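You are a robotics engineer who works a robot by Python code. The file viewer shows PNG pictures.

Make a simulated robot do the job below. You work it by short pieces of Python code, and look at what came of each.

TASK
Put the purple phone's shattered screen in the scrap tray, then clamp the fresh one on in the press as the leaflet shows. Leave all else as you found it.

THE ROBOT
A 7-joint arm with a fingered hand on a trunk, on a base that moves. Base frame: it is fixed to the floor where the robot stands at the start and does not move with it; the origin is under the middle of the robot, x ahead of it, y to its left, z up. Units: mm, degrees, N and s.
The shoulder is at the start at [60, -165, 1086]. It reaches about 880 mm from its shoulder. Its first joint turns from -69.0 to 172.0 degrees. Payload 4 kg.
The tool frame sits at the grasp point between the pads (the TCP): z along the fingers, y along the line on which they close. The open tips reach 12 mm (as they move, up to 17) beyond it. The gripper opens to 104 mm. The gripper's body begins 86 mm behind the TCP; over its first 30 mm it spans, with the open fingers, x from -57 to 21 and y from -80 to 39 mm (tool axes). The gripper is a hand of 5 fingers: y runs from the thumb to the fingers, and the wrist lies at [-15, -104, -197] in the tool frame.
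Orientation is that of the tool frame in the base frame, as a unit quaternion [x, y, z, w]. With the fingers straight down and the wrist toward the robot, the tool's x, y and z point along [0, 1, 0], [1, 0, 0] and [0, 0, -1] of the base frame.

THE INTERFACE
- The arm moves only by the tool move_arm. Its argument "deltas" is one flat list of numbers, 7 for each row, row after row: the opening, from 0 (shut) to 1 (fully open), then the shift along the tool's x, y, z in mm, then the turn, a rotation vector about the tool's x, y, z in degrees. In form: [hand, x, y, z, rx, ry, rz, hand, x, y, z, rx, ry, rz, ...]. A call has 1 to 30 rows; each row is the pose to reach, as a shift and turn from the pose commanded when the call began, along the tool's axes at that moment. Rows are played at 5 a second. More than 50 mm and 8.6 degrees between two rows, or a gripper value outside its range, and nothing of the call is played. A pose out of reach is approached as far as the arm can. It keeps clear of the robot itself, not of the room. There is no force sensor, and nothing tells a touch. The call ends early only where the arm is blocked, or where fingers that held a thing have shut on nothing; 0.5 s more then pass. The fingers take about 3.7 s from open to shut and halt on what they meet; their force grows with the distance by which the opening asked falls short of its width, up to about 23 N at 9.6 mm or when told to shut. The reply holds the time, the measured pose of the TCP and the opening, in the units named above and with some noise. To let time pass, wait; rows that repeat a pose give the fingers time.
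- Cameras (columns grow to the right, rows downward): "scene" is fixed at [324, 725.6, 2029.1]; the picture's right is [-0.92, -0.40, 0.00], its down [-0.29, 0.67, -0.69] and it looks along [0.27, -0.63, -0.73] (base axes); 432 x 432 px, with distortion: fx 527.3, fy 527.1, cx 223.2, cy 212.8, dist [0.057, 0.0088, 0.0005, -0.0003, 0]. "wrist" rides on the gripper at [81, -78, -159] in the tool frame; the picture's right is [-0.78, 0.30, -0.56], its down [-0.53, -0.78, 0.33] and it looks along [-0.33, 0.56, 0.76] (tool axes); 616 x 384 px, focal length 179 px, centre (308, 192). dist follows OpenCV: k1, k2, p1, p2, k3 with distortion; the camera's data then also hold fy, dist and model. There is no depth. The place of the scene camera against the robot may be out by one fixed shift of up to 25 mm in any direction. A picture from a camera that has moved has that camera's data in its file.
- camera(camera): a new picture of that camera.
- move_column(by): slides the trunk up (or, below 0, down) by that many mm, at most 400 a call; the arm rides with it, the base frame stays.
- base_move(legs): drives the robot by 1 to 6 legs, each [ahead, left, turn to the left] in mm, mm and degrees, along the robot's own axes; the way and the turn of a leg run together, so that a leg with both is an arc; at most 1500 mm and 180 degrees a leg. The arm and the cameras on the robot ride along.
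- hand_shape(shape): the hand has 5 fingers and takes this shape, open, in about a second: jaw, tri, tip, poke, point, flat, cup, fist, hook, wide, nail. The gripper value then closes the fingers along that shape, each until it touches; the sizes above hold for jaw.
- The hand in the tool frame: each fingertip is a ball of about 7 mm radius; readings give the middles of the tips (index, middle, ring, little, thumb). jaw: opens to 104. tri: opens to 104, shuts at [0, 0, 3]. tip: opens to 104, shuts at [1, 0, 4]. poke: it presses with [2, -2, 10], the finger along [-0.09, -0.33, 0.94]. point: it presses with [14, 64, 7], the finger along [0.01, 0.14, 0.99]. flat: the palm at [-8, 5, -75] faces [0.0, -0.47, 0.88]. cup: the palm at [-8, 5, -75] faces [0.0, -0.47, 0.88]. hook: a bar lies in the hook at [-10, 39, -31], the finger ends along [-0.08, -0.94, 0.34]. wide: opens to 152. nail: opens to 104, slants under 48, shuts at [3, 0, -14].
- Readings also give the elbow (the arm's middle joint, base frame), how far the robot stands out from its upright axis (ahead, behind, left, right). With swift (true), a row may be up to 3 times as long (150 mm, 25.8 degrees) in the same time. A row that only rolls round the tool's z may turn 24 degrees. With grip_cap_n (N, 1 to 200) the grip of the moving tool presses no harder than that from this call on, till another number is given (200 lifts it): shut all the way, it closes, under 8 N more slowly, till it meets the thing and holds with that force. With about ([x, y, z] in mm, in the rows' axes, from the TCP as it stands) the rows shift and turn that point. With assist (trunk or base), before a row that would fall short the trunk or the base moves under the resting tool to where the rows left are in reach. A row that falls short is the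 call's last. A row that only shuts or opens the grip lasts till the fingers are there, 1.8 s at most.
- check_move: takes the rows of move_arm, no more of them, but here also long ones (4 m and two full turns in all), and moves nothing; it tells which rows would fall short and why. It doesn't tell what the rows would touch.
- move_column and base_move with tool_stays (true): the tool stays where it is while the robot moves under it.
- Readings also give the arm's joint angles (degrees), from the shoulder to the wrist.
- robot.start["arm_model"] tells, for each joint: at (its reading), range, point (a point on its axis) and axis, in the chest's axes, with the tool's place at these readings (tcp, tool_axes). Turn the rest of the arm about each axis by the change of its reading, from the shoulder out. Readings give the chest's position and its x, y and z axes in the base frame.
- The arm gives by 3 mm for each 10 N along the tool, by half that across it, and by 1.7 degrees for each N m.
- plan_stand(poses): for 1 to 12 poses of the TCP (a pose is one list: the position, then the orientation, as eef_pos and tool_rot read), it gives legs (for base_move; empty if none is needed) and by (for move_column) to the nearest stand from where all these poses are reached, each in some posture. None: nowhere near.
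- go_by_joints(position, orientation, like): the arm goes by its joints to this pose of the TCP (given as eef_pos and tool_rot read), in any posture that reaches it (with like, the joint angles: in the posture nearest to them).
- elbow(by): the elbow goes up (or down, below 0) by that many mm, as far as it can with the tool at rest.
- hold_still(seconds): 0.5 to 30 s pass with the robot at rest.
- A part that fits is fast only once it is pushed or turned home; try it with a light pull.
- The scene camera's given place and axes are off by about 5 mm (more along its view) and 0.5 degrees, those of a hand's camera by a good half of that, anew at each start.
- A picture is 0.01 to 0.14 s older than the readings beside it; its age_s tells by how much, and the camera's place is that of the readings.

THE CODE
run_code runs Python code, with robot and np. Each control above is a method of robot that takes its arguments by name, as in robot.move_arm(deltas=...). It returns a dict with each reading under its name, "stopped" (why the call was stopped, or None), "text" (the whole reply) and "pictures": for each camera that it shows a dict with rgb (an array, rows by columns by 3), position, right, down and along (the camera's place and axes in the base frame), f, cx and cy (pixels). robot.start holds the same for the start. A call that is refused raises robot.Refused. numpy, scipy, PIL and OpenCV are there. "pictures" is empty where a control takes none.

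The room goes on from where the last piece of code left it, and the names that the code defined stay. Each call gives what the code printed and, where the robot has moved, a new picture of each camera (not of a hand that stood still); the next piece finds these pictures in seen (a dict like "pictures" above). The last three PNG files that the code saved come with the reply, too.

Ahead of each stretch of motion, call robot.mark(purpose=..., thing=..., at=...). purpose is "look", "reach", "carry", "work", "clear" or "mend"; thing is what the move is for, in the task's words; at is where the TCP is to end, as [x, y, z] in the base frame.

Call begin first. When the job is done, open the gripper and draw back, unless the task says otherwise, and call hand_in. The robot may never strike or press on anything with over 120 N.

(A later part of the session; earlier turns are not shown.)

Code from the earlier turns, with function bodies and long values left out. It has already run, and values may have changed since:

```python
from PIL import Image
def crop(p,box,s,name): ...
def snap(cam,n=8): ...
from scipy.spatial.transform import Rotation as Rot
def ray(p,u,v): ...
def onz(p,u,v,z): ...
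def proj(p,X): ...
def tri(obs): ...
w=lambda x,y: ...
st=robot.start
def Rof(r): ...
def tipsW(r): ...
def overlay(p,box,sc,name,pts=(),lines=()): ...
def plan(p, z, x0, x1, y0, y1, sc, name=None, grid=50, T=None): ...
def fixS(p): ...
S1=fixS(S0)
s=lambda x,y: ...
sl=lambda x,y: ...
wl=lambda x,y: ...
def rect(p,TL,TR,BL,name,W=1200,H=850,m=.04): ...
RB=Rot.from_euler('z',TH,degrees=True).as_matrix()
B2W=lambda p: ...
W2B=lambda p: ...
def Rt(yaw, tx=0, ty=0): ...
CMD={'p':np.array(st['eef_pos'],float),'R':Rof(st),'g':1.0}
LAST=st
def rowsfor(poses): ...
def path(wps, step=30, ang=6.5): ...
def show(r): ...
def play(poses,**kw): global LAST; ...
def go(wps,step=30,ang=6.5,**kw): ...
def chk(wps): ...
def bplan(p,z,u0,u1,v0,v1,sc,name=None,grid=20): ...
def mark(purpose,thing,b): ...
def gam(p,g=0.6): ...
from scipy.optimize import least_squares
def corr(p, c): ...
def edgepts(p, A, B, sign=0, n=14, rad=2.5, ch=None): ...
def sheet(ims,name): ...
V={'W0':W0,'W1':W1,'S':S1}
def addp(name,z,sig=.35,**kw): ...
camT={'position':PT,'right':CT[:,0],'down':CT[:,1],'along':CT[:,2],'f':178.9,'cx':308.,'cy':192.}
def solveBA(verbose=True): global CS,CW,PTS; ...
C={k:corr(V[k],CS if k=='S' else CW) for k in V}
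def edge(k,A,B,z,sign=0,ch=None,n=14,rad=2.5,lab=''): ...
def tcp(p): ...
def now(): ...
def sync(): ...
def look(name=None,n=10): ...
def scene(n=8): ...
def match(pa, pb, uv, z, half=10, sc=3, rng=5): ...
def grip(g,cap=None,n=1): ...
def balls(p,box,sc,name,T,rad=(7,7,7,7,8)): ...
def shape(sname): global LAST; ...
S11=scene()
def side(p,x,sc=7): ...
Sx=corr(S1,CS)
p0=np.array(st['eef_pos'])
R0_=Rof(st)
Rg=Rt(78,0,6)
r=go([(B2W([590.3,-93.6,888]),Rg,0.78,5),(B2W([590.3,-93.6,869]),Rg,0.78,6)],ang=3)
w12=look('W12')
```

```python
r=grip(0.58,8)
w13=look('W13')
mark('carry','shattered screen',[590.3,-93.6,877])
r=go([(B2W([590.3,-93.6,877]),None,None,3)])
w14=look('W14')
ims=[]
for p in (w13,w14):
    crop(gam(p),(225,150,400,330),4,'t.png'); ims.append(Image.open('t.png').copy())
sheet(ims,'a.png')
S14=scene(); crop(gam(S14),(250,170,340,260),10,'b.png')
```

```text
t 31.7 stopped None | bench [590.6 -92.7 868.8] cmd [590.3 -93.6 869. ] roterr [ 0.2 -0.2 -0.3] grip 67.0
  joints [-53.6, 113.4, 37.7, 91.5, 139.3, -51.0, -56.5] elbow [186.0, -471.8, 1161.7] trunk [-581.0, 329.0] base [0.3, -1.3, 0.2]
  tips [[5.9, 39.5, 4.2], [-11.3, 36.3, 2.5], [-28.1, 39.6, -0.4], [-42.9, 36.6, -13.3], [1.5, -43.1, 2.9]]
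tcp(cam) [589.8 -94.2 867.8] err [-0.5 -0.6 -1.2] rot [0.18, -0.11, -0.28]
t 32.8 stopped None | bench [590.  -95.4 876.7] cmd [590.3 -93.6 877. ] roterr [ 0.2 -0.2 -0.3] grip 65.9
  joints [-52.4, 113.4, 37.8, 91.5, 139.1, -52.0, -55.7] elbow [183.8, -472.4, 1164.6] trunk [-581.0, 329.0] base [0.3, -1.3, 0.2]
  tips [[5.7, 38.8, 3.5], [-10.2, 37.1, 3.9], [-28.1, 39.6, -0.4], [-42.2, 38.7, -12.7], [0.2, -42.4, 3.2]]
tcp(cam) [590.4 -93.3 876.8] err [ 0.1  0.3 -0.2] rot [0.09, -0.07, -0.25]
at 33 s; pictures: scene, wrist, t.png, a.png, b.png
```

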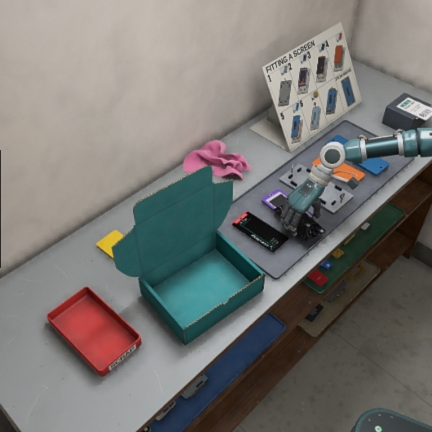

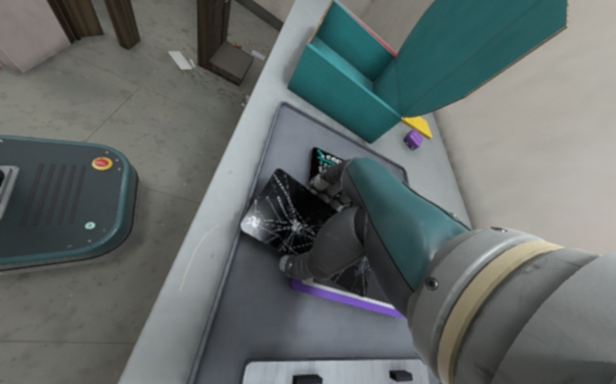

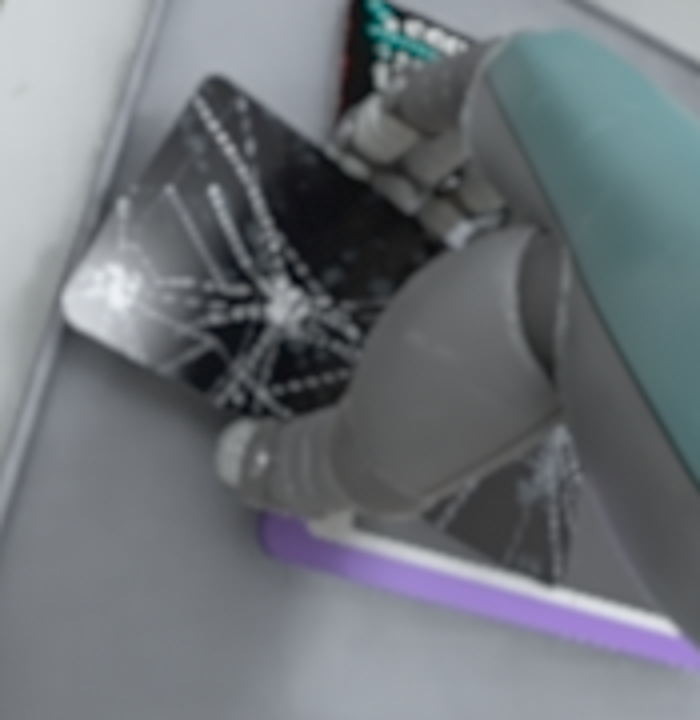

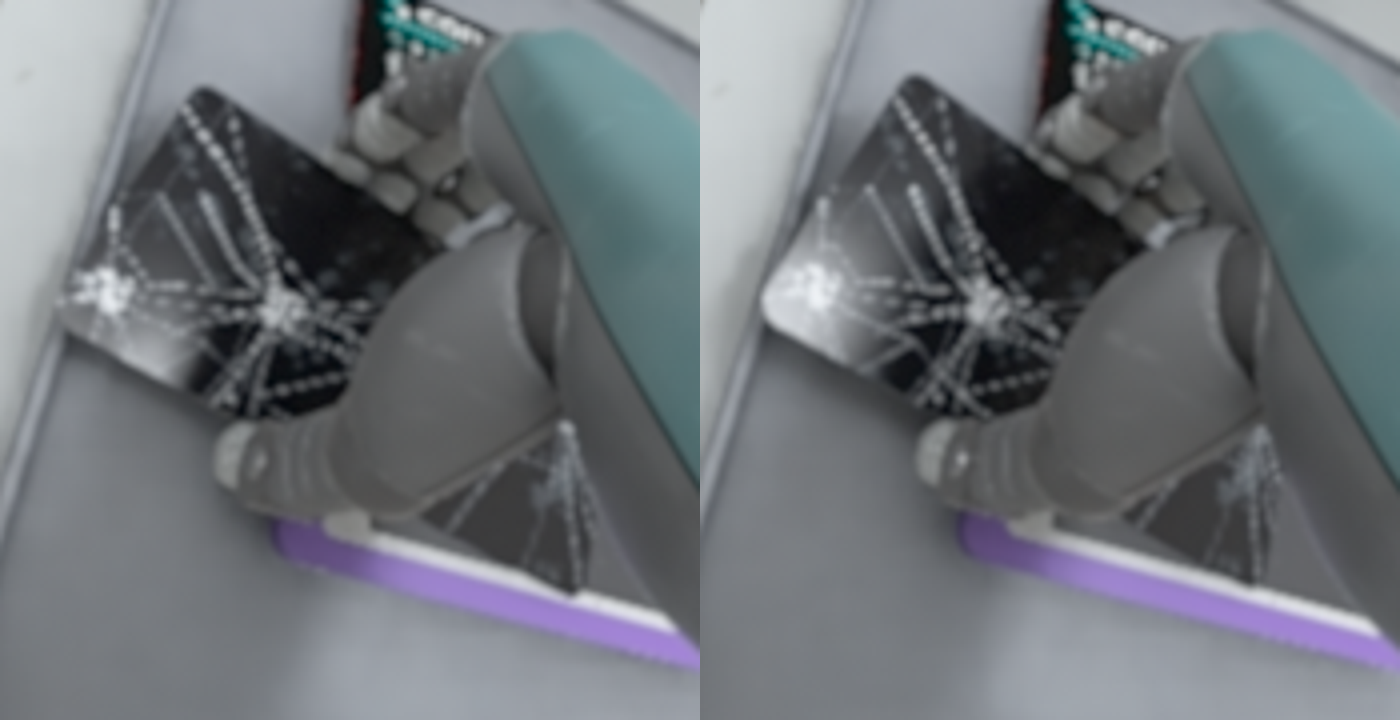

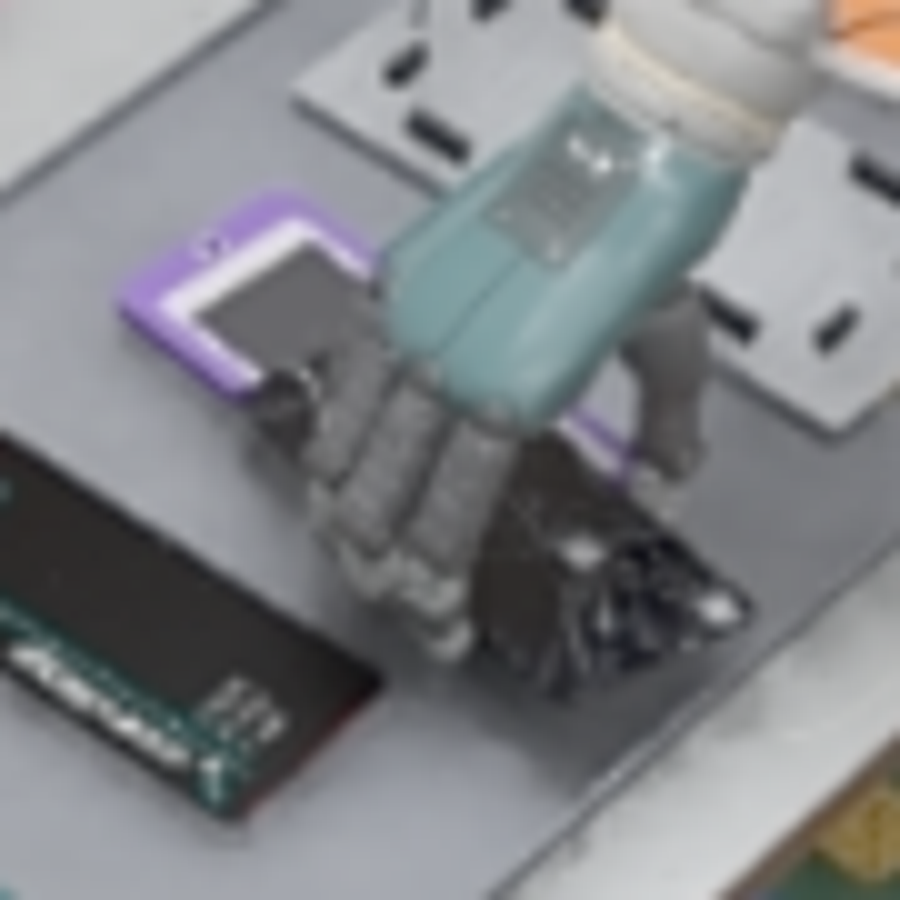

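```python
MB={'imp2':(-33,-7.9,0),'imp3':(-71.9,-25.5,0),'imp1':(62.3,11.2,0),'nl':(-79.1,35.3,0),'nr':(-79.1,-35.3,0),'fr':(79.1,-35.3,0),'fl':(79.1,35.3,0)}
def pnp(M,obs,x0):
    def f(x):
        R=Rot.from_euler('ZYX',x[3:],degrees=True).as_matrix()
        return np.concatenate([(proj(p,B2W(x[:3]+R@M[n]))[0]-px)*wt for p,n,px,wt in obs])
    so=least_squares(f,np.array(x0,float)); x=so.x; R=Rot.from_euler('ZYX',x[3:],degrees=True).as_matrix()
    print('pose',x,'rms',np.sqrt(np.mean(so.fun**2)).round(2),{n:(x[:3]+R@M[n]).round(1).tolist() for n in('nl','nr','fl','fr') if n in M}); return x
px=lambda x,y:np.array([225+x/4,150+y/4]); ps=lambda x,y:np.array([250+x/10,170+y/10])
pnp(MB,[(w13,'imp2',px(283,305),1),(w13,'imp3',px(107,290),1),(w13,'nl',px(203,85),1),(w13,'nr',px(58,305),1),(w13,'fr',px(577,595),1)],[613,-98,870,-12,0,0])
pnp(MB,[(w14,'imp2',px(288,305),1),(w14,'imp3',px(113,288),1),(w14,'nl',px(214,72),1),(w14,'nr',px(62,305),1),(w14,'fr',px(559,586),1),
 (S14,'imp2',ps(581,550),1),(S14,'imp3',ps(718,607),1),(S14,'nl',ps(558,705),.5)],[613,-98,870,-12,0,0]);
```

```text
pose [613.2 -99.5 869.3 -14.5   1.    1.8] rms 0.54 {'nl': [545.5, -45.6, 871.8], 'nr': [527.8, -113.9, 869.6], 'fl': [698.7, -85.2, 869.0], 'fr': [680.9, -153.5, 866.8]}
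pose [614.  -98.5 879.3 -13.6   5.5   5.3] rms 0.44 {'nl': [546.0, -45.9, 890.1], 'nr': [528.9, -114.0, 883.7], 'fl': [699.1, -83.0, 874.9], 'fr': [681.9, -151.2, 868.5]}
at 33 s; pictures: none, as the robot has not moved
```

```python
r=go([(B2W([590.3,-93.6,883]),None,None,3)])
w15=look('W15')
def cr(p,box,sc):
    im=Image.fromarray(p['rgb']).crop(box); return im.resize((int(im.width*sc),int(im.height*sc)),Image.BICUBIC)
sheet([cr(gam(p),(225,150,400,330),4) for p in (w14,w15)],'a.png')
S15=scene(); crop(gam(S15),(250,170,340,260),10,'b.png')
```

```text
t 33.6 stopped None | bench [589.6 -92.5 881.6] cmd [590.3 -93.6 883. ] roterr [ 0.2 -0.2 -0.3] grip 64.3
  joints [-51.7, 113.4, 37.8, 91.7, 138.9, -52.4, -55.1] elbow [184.3, -473.0, 1164.3] trunk [-581.0, 329.0] base [0.3, -1.3, 0.2]
  tips [[6.0, 37.4, 4.7], [-11.0, 35.4, 4.3], [-26.9, 37.9, 0.3], [-43.2, 37.3, -11.6], [-0.6, -42.1, 2.5]]
tcp(cam) [589.4 -91.9 881.2] err [-0.9  1.7 -1.8] rot [0.1, -0.08, -0.37]
at 34 s; pictures: scene, wrist, a.png, b.png
```

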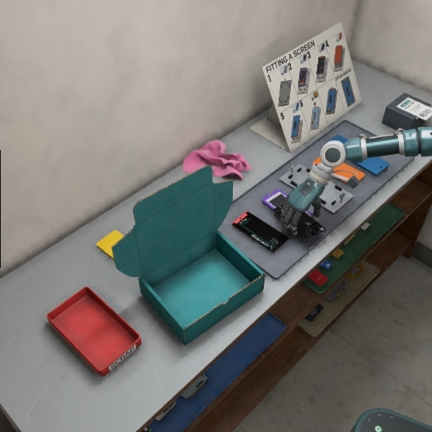

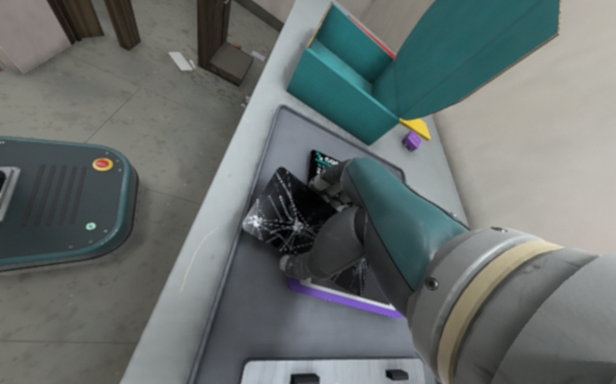

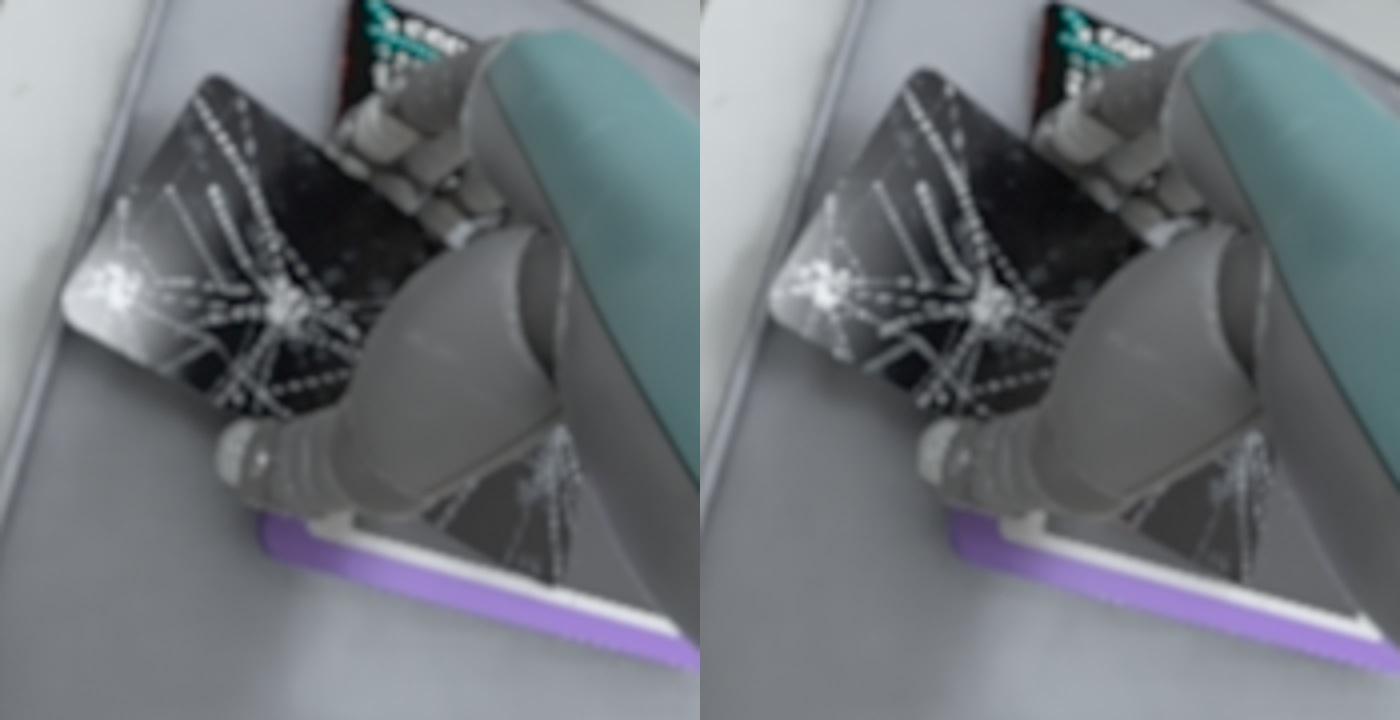

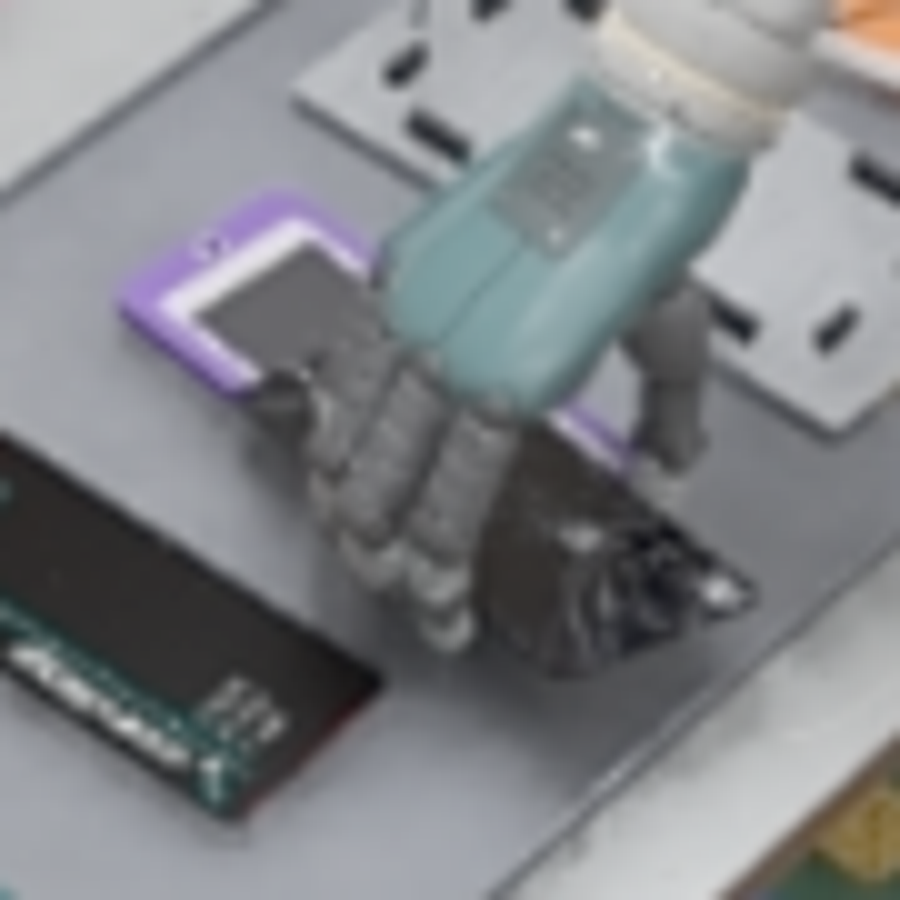

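```python
x=pnp(MB,[(w15,'imp2',px(290,303),1),(w15,'imp3',px(118,285),1),(w15,'nl',px(222,68),1),(w15,'nr',px(70,305),1),(w15,'fr',px(548,582),1),
 (S15,'imp2',ps(582,535),1),(S15,'imp3',ps(719,589),1),(S15,'nl',ps(558,680),.5)],[613,-98,870,-12,0,0])
r=go([(B2W([590.3,-93.6,891]),None,0.5,3)])
w16=look('W16')
sheet([cr(gam(p),(225,150,400,330),4) for p in (w15,w16)],'a.png')
S16=scene(); crop(gam(S16),(250,170,340,260),10,'b.png')
```

```text
pose [613.3 -96.9 883.5 -13.2   8.5   5.4] rms 0.45 {'nl': [545.7, -44.9, 898.4], 'nr': [528.6, -113.1, 891.8], 'fl': [698.0, -80.7, 875.1], 'fr': [681.0, -148.9, 868.5]}
t 34.7 stopped None | bench [589.3 -91.9 890.2] cmd [590.3 -93.6 891. ] roterr [ 0.2 -0.2 -0.3] grip 63.3
  joints [-50.7, 113.3, 37.9, 91.6, 138.8, -53.4, -54.5] elbow [183.0, -471.2, 1164.2] trunk [-581.0, 329.0] base [0.3, -1.3, 0.2]
  tips [[6.9, 38.2, 4.1], [-11.3, 34.9, 3.7], [-26.6, 39.2, -0.1], [-42.3, 36.2, -11.8], [-0.6, -42.1, 2.5]]
tcp(cam) [590.1 -93.2 889.7] err [-0.2  0.4 -1.3] rot [0.12, -0.05, -0.33]
at 35 s; pictures: scene, wrist, a.png, b.png
```

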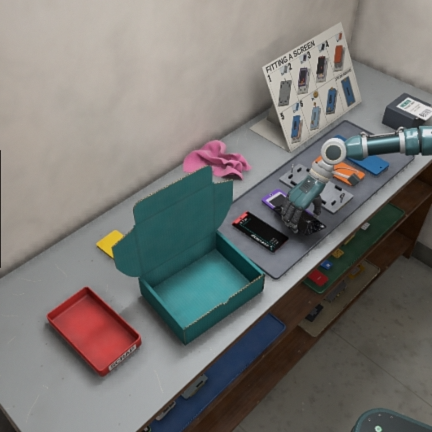

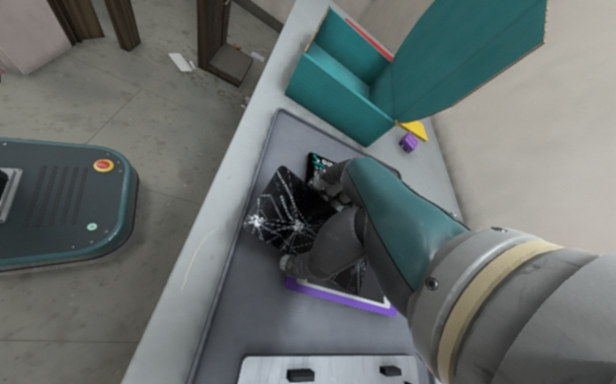

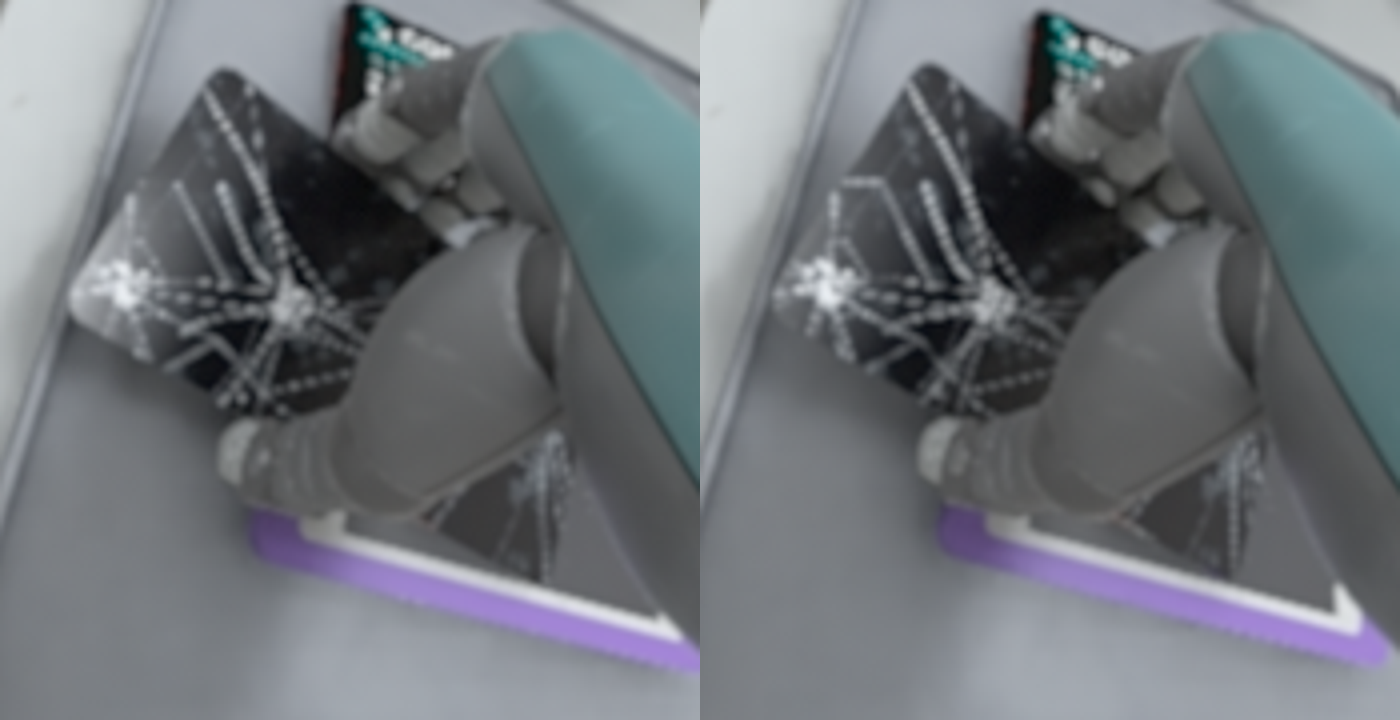

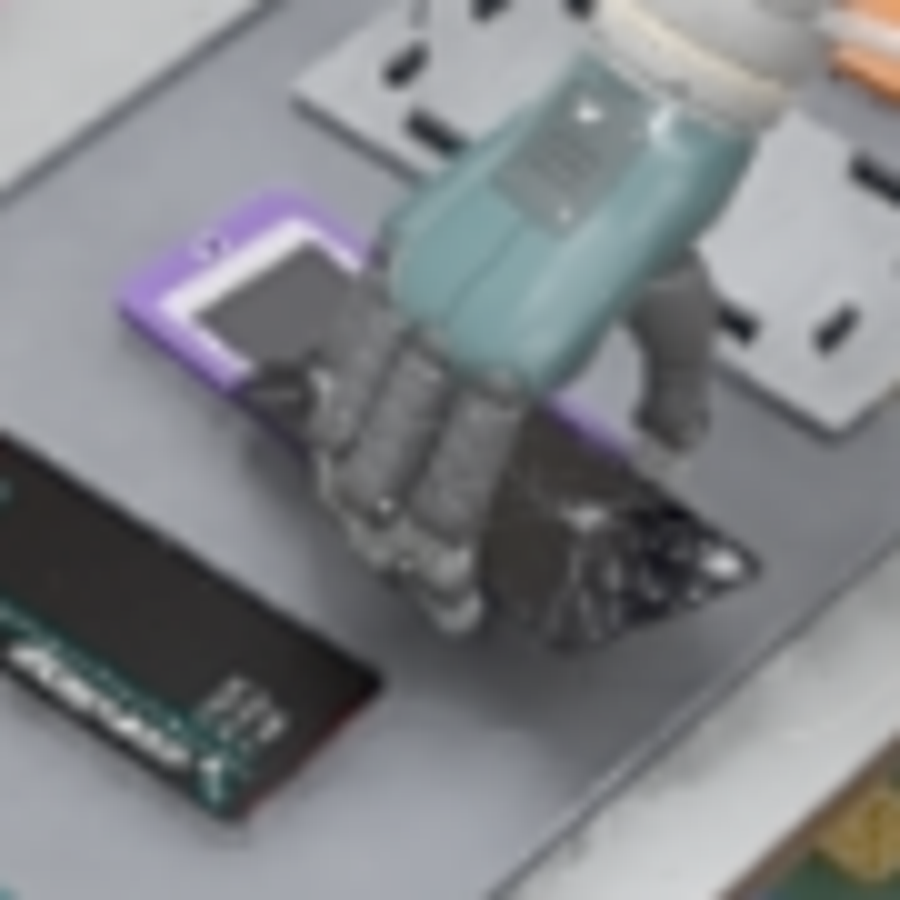

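```python
x=pnp(MB,[(w16,'imp2',px(293,303),1),(w16,'imp3',px(124,283),1),(w16,'nl',px(228,65),1),(w16,'nr',px(75,303),1),(w16,'fr',px(538,578),1),
 (S16,'imp2',ps(586,513),1),(S16,'imp3',ps(724,562),1),(S16,'nl',ps(560,652),.5)],[613,-98,870,-12,0,0])
t,R=tcp(V['W16']); Rs=RB@Rot.from_euler('ZYX',x[3:],degrees=True).as_matrix()
for a,b in((-30,36.5),(-13,36.5),(3,36.5),(-24,-36.5),(0,0)):
    print(a,b,R.T@(B2W(x[:3])+Rs@[a,b,0]-t))
```

```text
pose [614.5 -97.8 890.9 -13.1  10.6   5.7] rms 0.4 {'nl': [547.3, -46.0, 908.9], 'nr': [530.1, -114.2, 902.0], 'fl': [698.8, -81.4, 879.8], 'fr': [681.6, -149.5, 872.9]}
-30 36.5 [  4.1  37.5 -10. ]
-13 36.5 [-12.8  37.   -8.6]
3 36.5 [-28.7  36.6  -7.3]
-24 -36.5 [  0.6 -35.3  -2. ]
0 0 [-24.5   0.4  -3.8]
at 35 s; pictures: none, as the robot has not moved
```

```python
mark('carry','shattered screen',[590,-60,965])
r=go([(B2W([590,-90,910]),Rt(79,0,3),None,7),(B2W([590,-50,965]),Rt(86,3,-4.5),None,12)],ang=2)
w17=look('W17')
sheet([cr(gam(p),(225,150,400,330),4) for p in (w16,w17)],'a.png')
bplan(gam(w17),0,-400,800,-400,1800,0.6,'b.png',200)
crop(gam(w17,.8),(0,0,616,384),2.4,'c.png')
```

```text
t 36.9 stopped None | bench [589.6 -49.2 965.8] cmd [590. -50. 965.] roterr [ 0.1 -0.1 -0.1] grip 62.8
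  joints [-41.9, 119.1, 39.9, 96.6, 132.6, -54.6, -50.1] elbow [189.2, -454.5, 1204.0] trunk [-581.0, 329.0] base [0.3, -1.3, 0.2]
  tips [[6.9, 38.2, 4.1], [-11.3, 34.9, 3.7], [-27.7, 38.5, 0.0], [-41.8, 36.2, -12.6], [-0.6, -42.1, 2.5]]
tcp(cam) [588.2 -48.7 965.5] err [-1.8  1.3  0.5] rot [0.0, -0.2, -0.03]
at 37 s; pictures: scene, wrist, a.png, b.png, c.png
```

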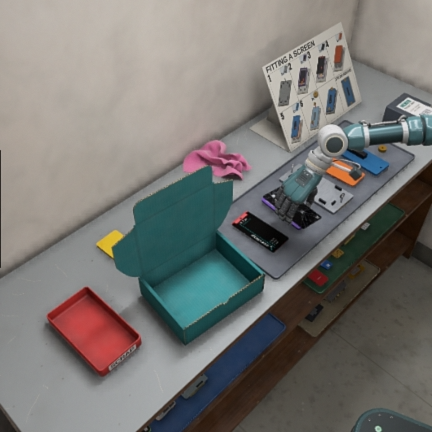

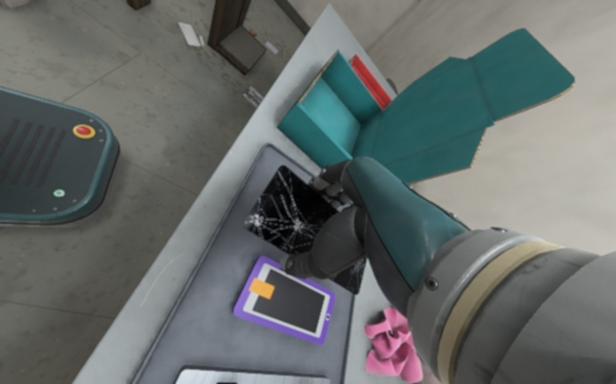

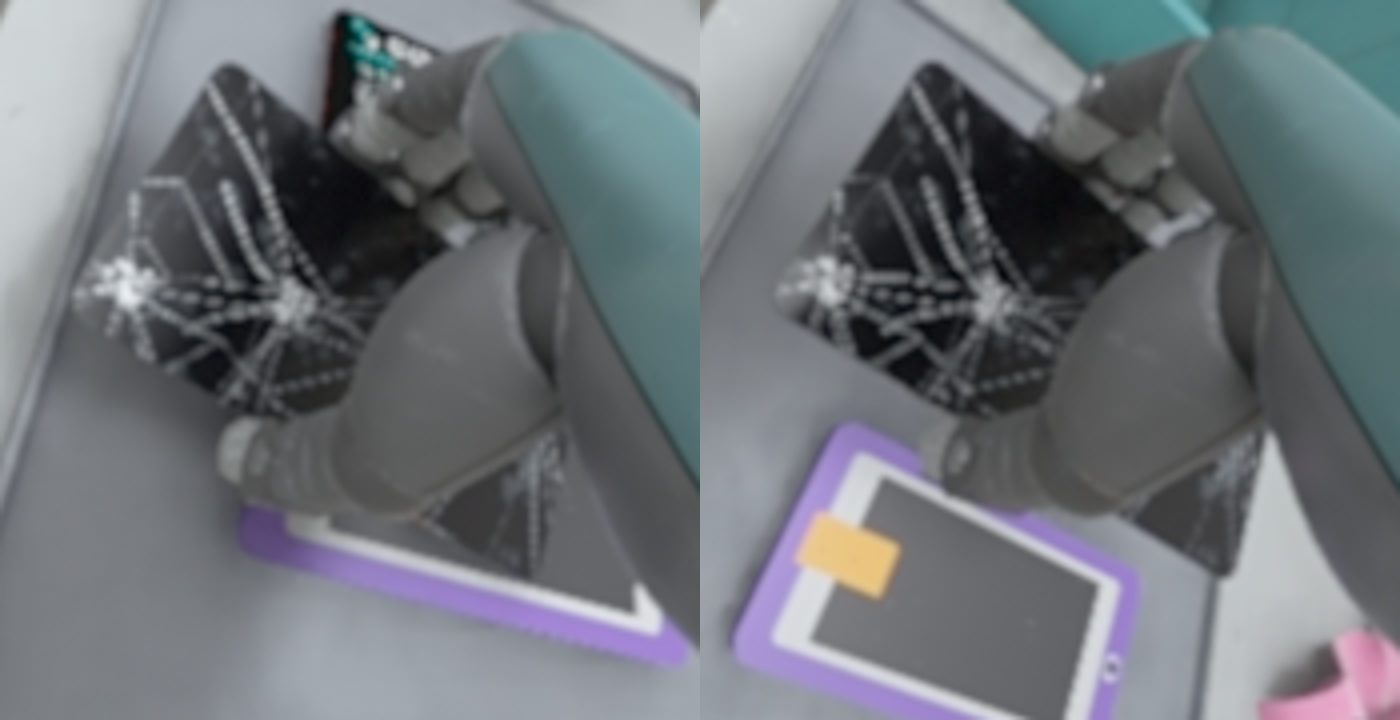

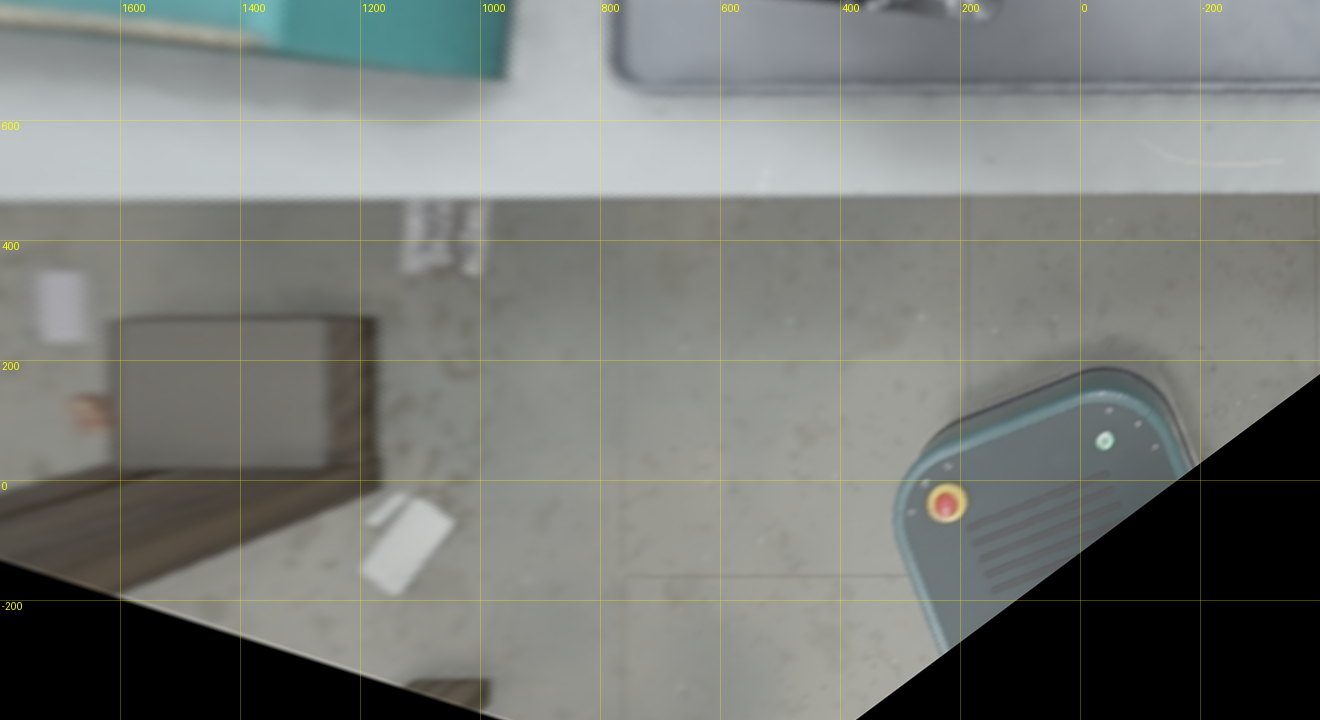

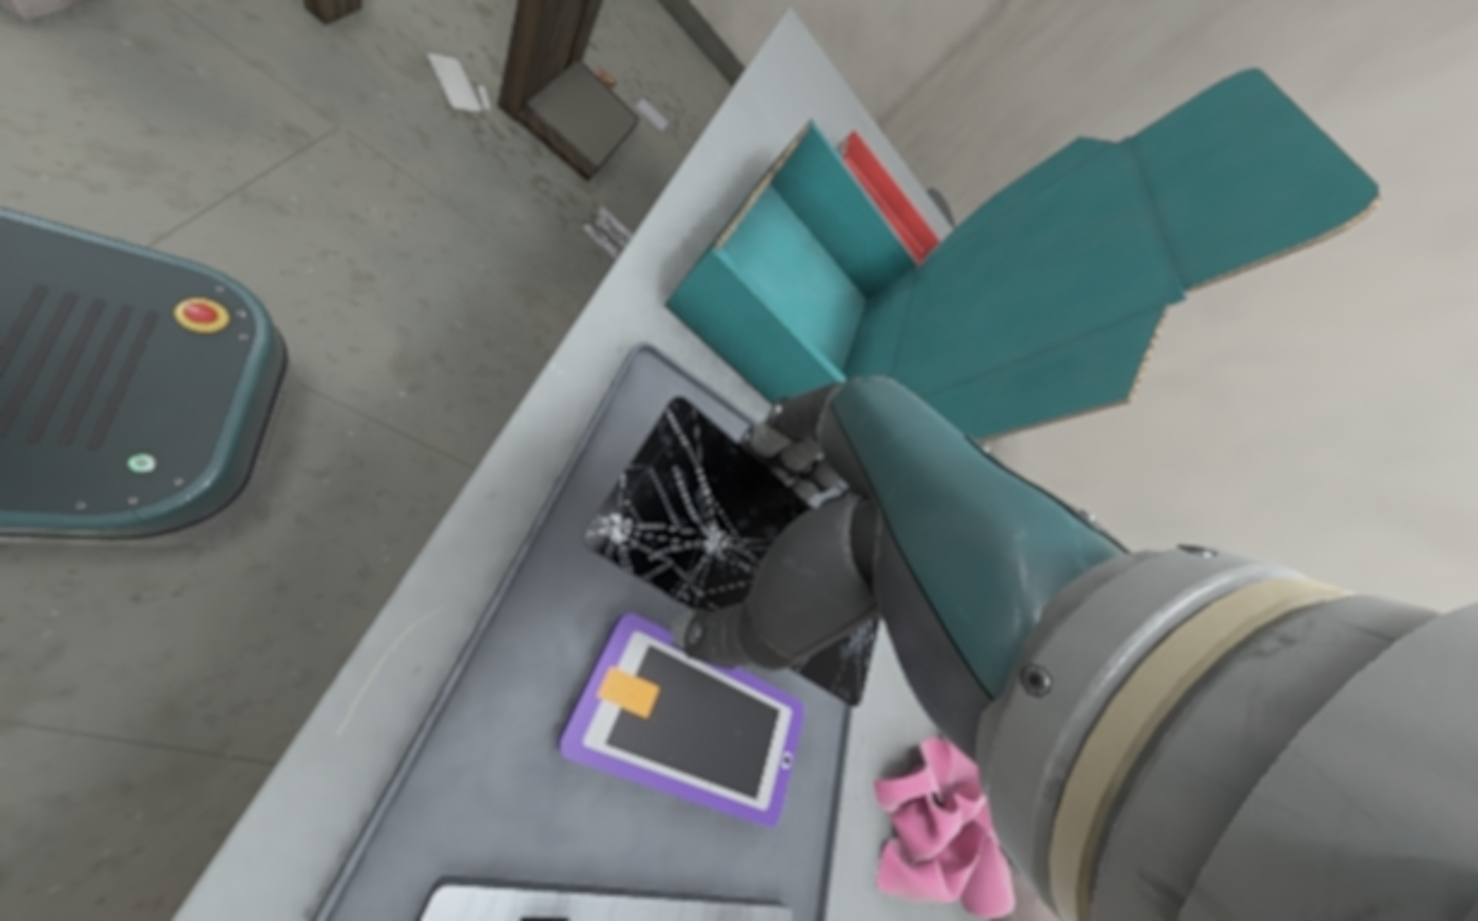

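```python
Sx=corr(S1,CS)
for n,a,b in [('nr top',(660,688),(718,250)),('nl top',(460,825),(813,122)),('flap r',(582,452),(1130,400)),('lid tr',(525,417),(1378,195)),('lid tl',(337,517),(1255,68)),('fold r',(535,458),(1180,298))]:
    X,e=tri([(Sx,a[0]/2.5,a[1]/2.5),(w17,b[0]/2.4,b[1]/2.4)]); print(n,W2B(X),e)
for n,a,z in [('hinge r',(545,578),930),('hinge l',(348,695),930),('tray nl top',(255,928),885),('tray nr top',(353,848),885),('tray fl top',(118,792),885),('tray fr top',(218,717),885),('tray nl bot',(257,941),854)]:
    print(n,W2B(onz(Sx,a[0]/2.5,a[1]/2.5,z)))
print(W2B(tri([(Sx,353/2.5,848/2.5),(w17,846/2.4,140/2.4)])[0]))
bplan(gam(w17,.8),864.5,570,780,-180,-60,5,'a.png',10)
crop(Sx,(35,275,155,390),9,'b.png')
```

```text
nr top [534.7 150.5 922.7] [1.1, 1.1]
nl top [562.4 402.4 922.1] [0.5, 0.5]
flap r [ 719.6   75.9 1082.9] [0.5, 0.5]
lid tr [ 723.3  152.6 1176.2] [0.3, 0.3]
lid tl [ 750.5  360.3 1176.2] [3.1, 3.1]
fold r [ 725.1  138.4 1111.3] [0.6, 0.6]
hinge r [719.6 131.7 930. ]
hinge l [749.8 384.  930. ]
tray nl top [634.7 591.6 885. ]
tray nr top [634.5 477.5 885. ]
tray fl top [848.9 599.8 885. ]
tray fr top [853.5 478.6 885. ]
tray nl bot [639.2 592.2 854. ]
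[618.3 484.6 907.6]
at 37 s; pictures: a.png, b.png
```

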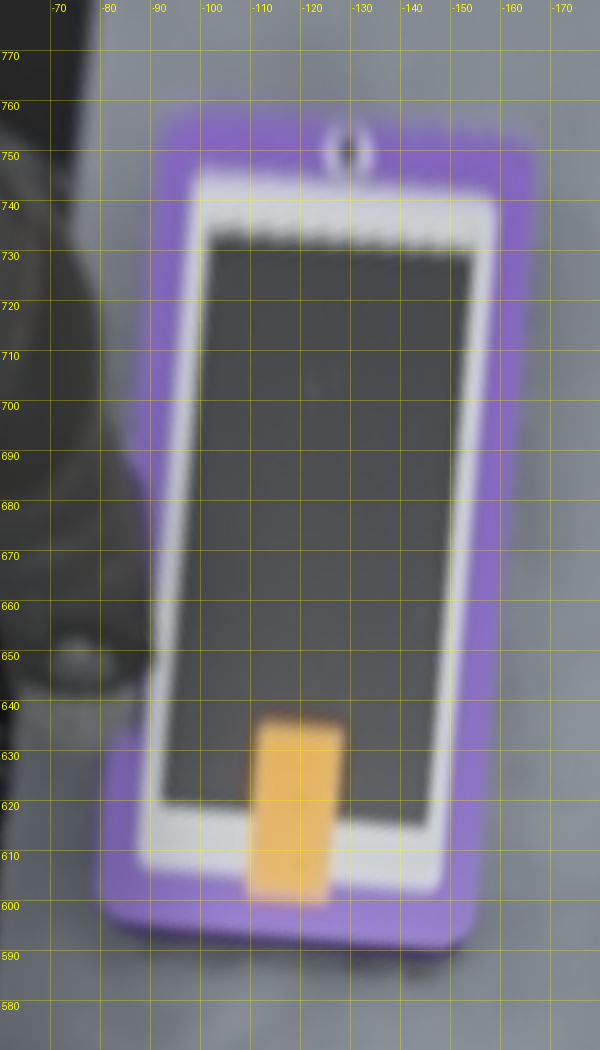

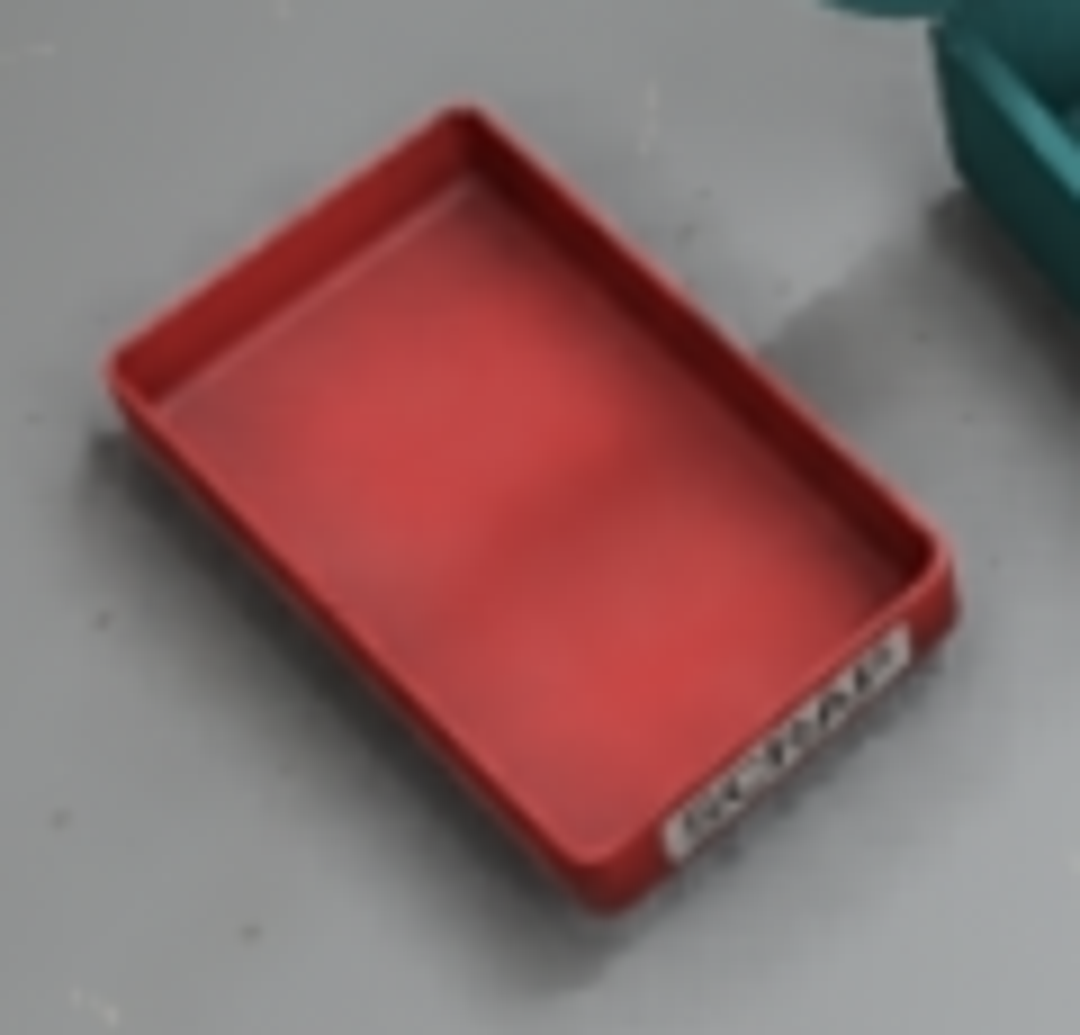

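```python
print(W2B(onz(Sx,283/2.5,620/2.5,1083)),W2B(onz(Sx,290/2.5,665/2.5,1010)))
chk([(B2W([712,536-570,930]),Rt(86,5,-7),.5),(B2W([712,536-570,870]),Rt(86,5,-7),.5)])
def drive(*legs):
    global LAST
    h=LAST['robot x, y, heading'][2]; L=[]
    for du,dv in legs:
        d=Rot.from_euler('z',-h,degrees=True).as_matrix()@B2W([du,dv,0]); L.append([float(d[0]),float(d[1]),0.])
    r=robot.base_move(legs=L); LAST=r
    t,R=now(); CMD['p']=(t+np.array(r['eef_pos']))/2; CMD['R']=Rot.from_matrix([R,Rof(r)]).mean().as_matrix(); show(r); return r
mark('carry','shattered screen',[705,536,872])
r=drive((-6,570))
w18=look('W18')
crop(gam(w18,.8),(0,0,616,384),2.4,'c.png')
S18=scene(); crop(S18,(0,160,300,432),4,'b.png')
```

```text
[ 757.6  431.2 1083. ] [ 764.4  431.3 1010. ]
every row is in reach
fingertips at the last pose, as now bent (base frame): [[661.0, -254.0, 862.0], [676.0, -265.0, 865.0], [693.0, -268.0, 870.0], [703.0, -275.0, 885.0], [632.0, -329.0, 871.0]]
t 40.3 stopped None | bench [586.4 515.9 965.8] cmd [585.7 516.  966.7] roterr [-0.  0. -0.] grip 62.8
  joints [-41.7, 118.9, 39.8, 96.7, 132.6, -54.6, -50.1] elbow [392.6, 74.9, 1207.9] trunk [-581.0, 329.0] base [204.6, 534.4, -0.3]
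  tips [[6.9, 38.2, 4.1], [-11.3, 34.9, 3.7], [-27.7, 38.5, 0.0], [-41.8, 36.2, -12.6], [-0.6, -42.1, 2.5]]
tcp(cam) [584.9 516.1 967.6] err [-0.7  0.1  0.9] rot [0.04, -0.04, 0.02]
at 40 s; pictures: scene, wrist, c.png, b.png
```

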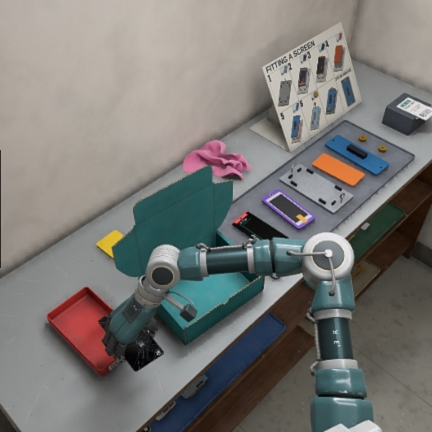

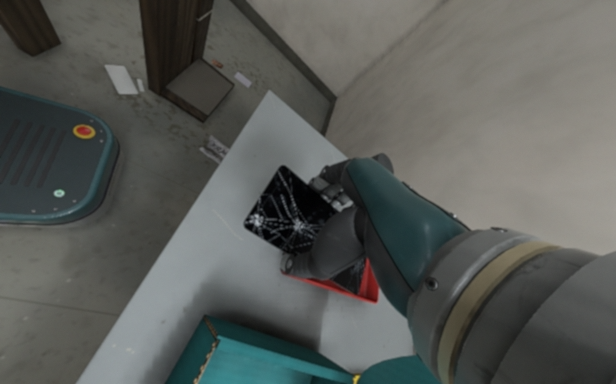

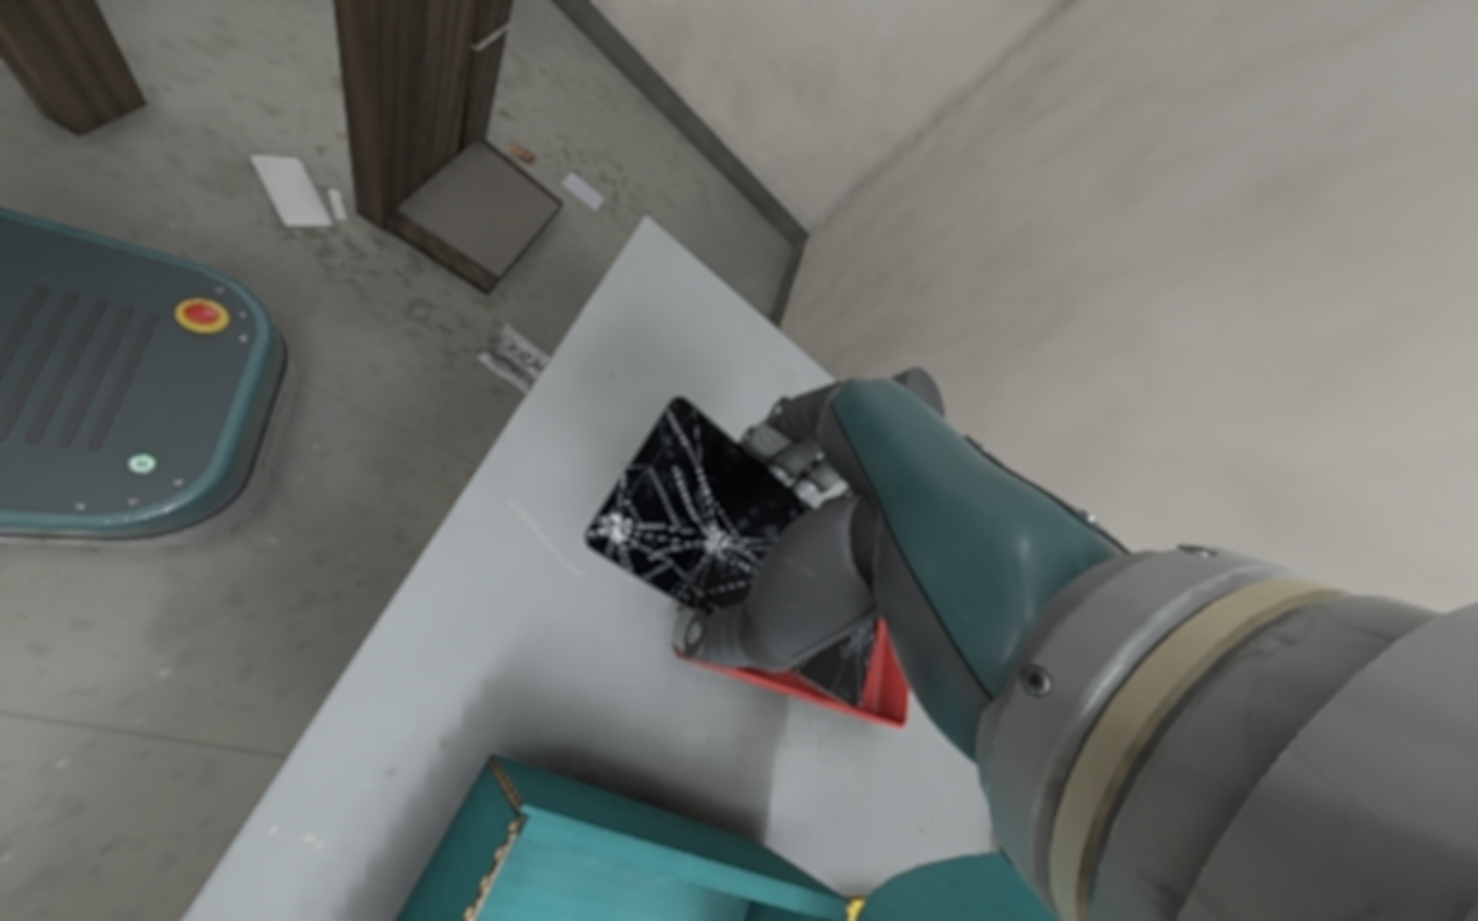

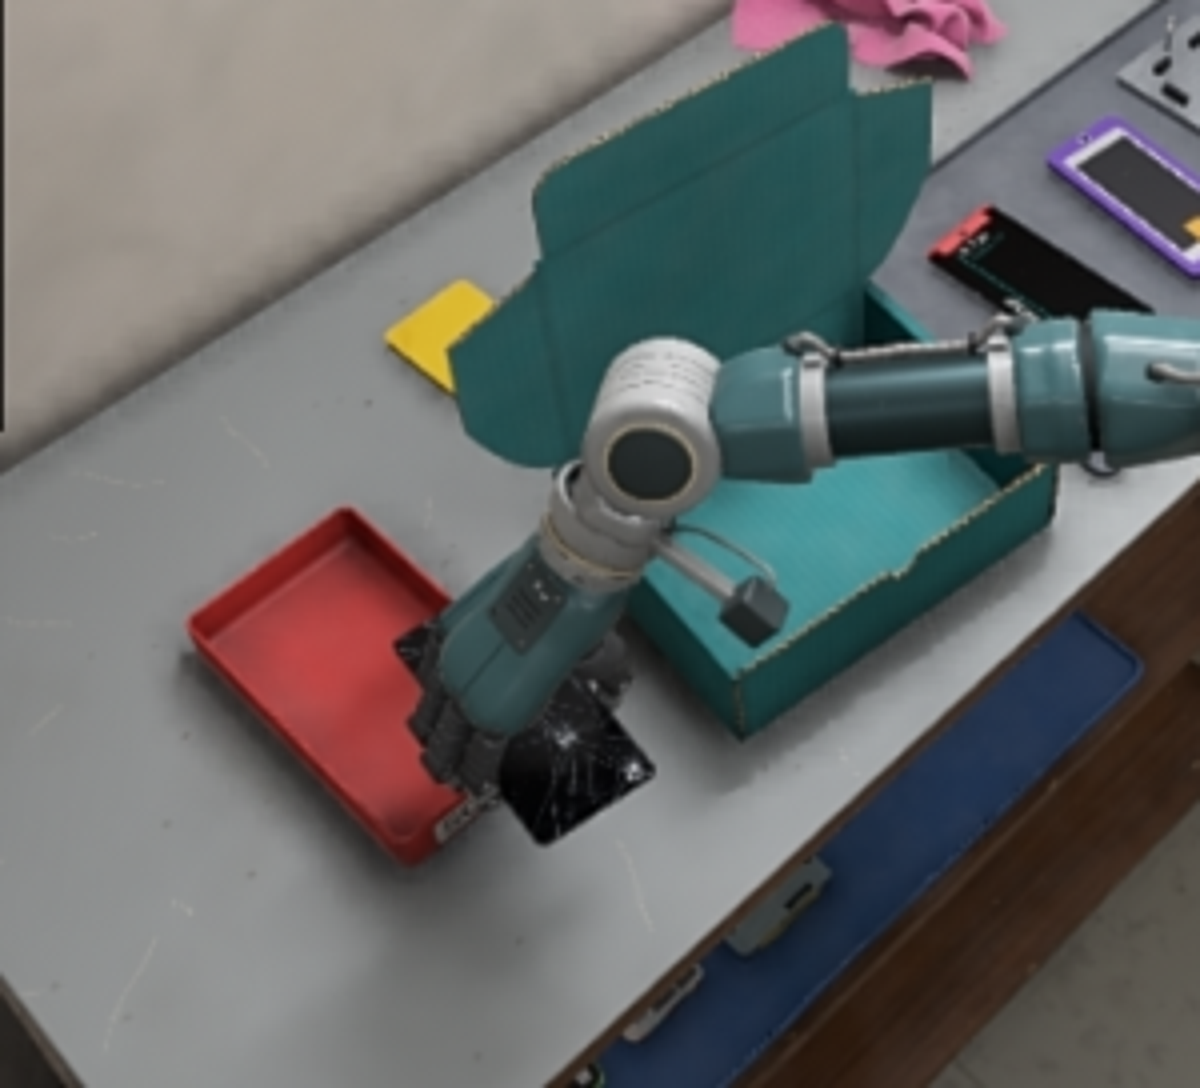

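```python
X,e=tri([(Sx,35+465/9,275+100/9),(w18,904/2.4,724/2.4)]); print(W2B(X),e)
X,e=tri([(Sx,35+950/9,275+550/9),(w18,675/2.4,655/2.4)]); print(W2B(X),e)
X,e=tri([(S18,568/4,742/4),(w18,713/2.4,541/2.4)]); print(W2B(X),e)
bplan(Sx,885,600,900,440,640,3,'a.png',20)
Rg=Rt(88,4,-8)
print(W2B(B2W([708,536,873])+Rg@[-15,-104,-197]))
chk([(B2W([708,536,915]),Rg,.5),(B2W([708,536,873]),Rg,.5)])
```

```text
[856.5 479.7 882.3] [2.4, 2.4]
[639.9 471.5 872.8] [7.8, 7.8]
[ 480.5  421.4 1356.4] [114.0, 114.0]
[ 691.4  446.5 1076.9]
every row is in reach
fingertips at the last pose, as now bent (base frame): [[865.0, 278.0, 865.0], [880.0, 268.0, 868.0], [896.0, 266.0, 874.0], [907.0, 259.0, 889.0], [838.0, 202.0, 872.0]]
at 40 s; pictures: scene, wrist, a.png
```

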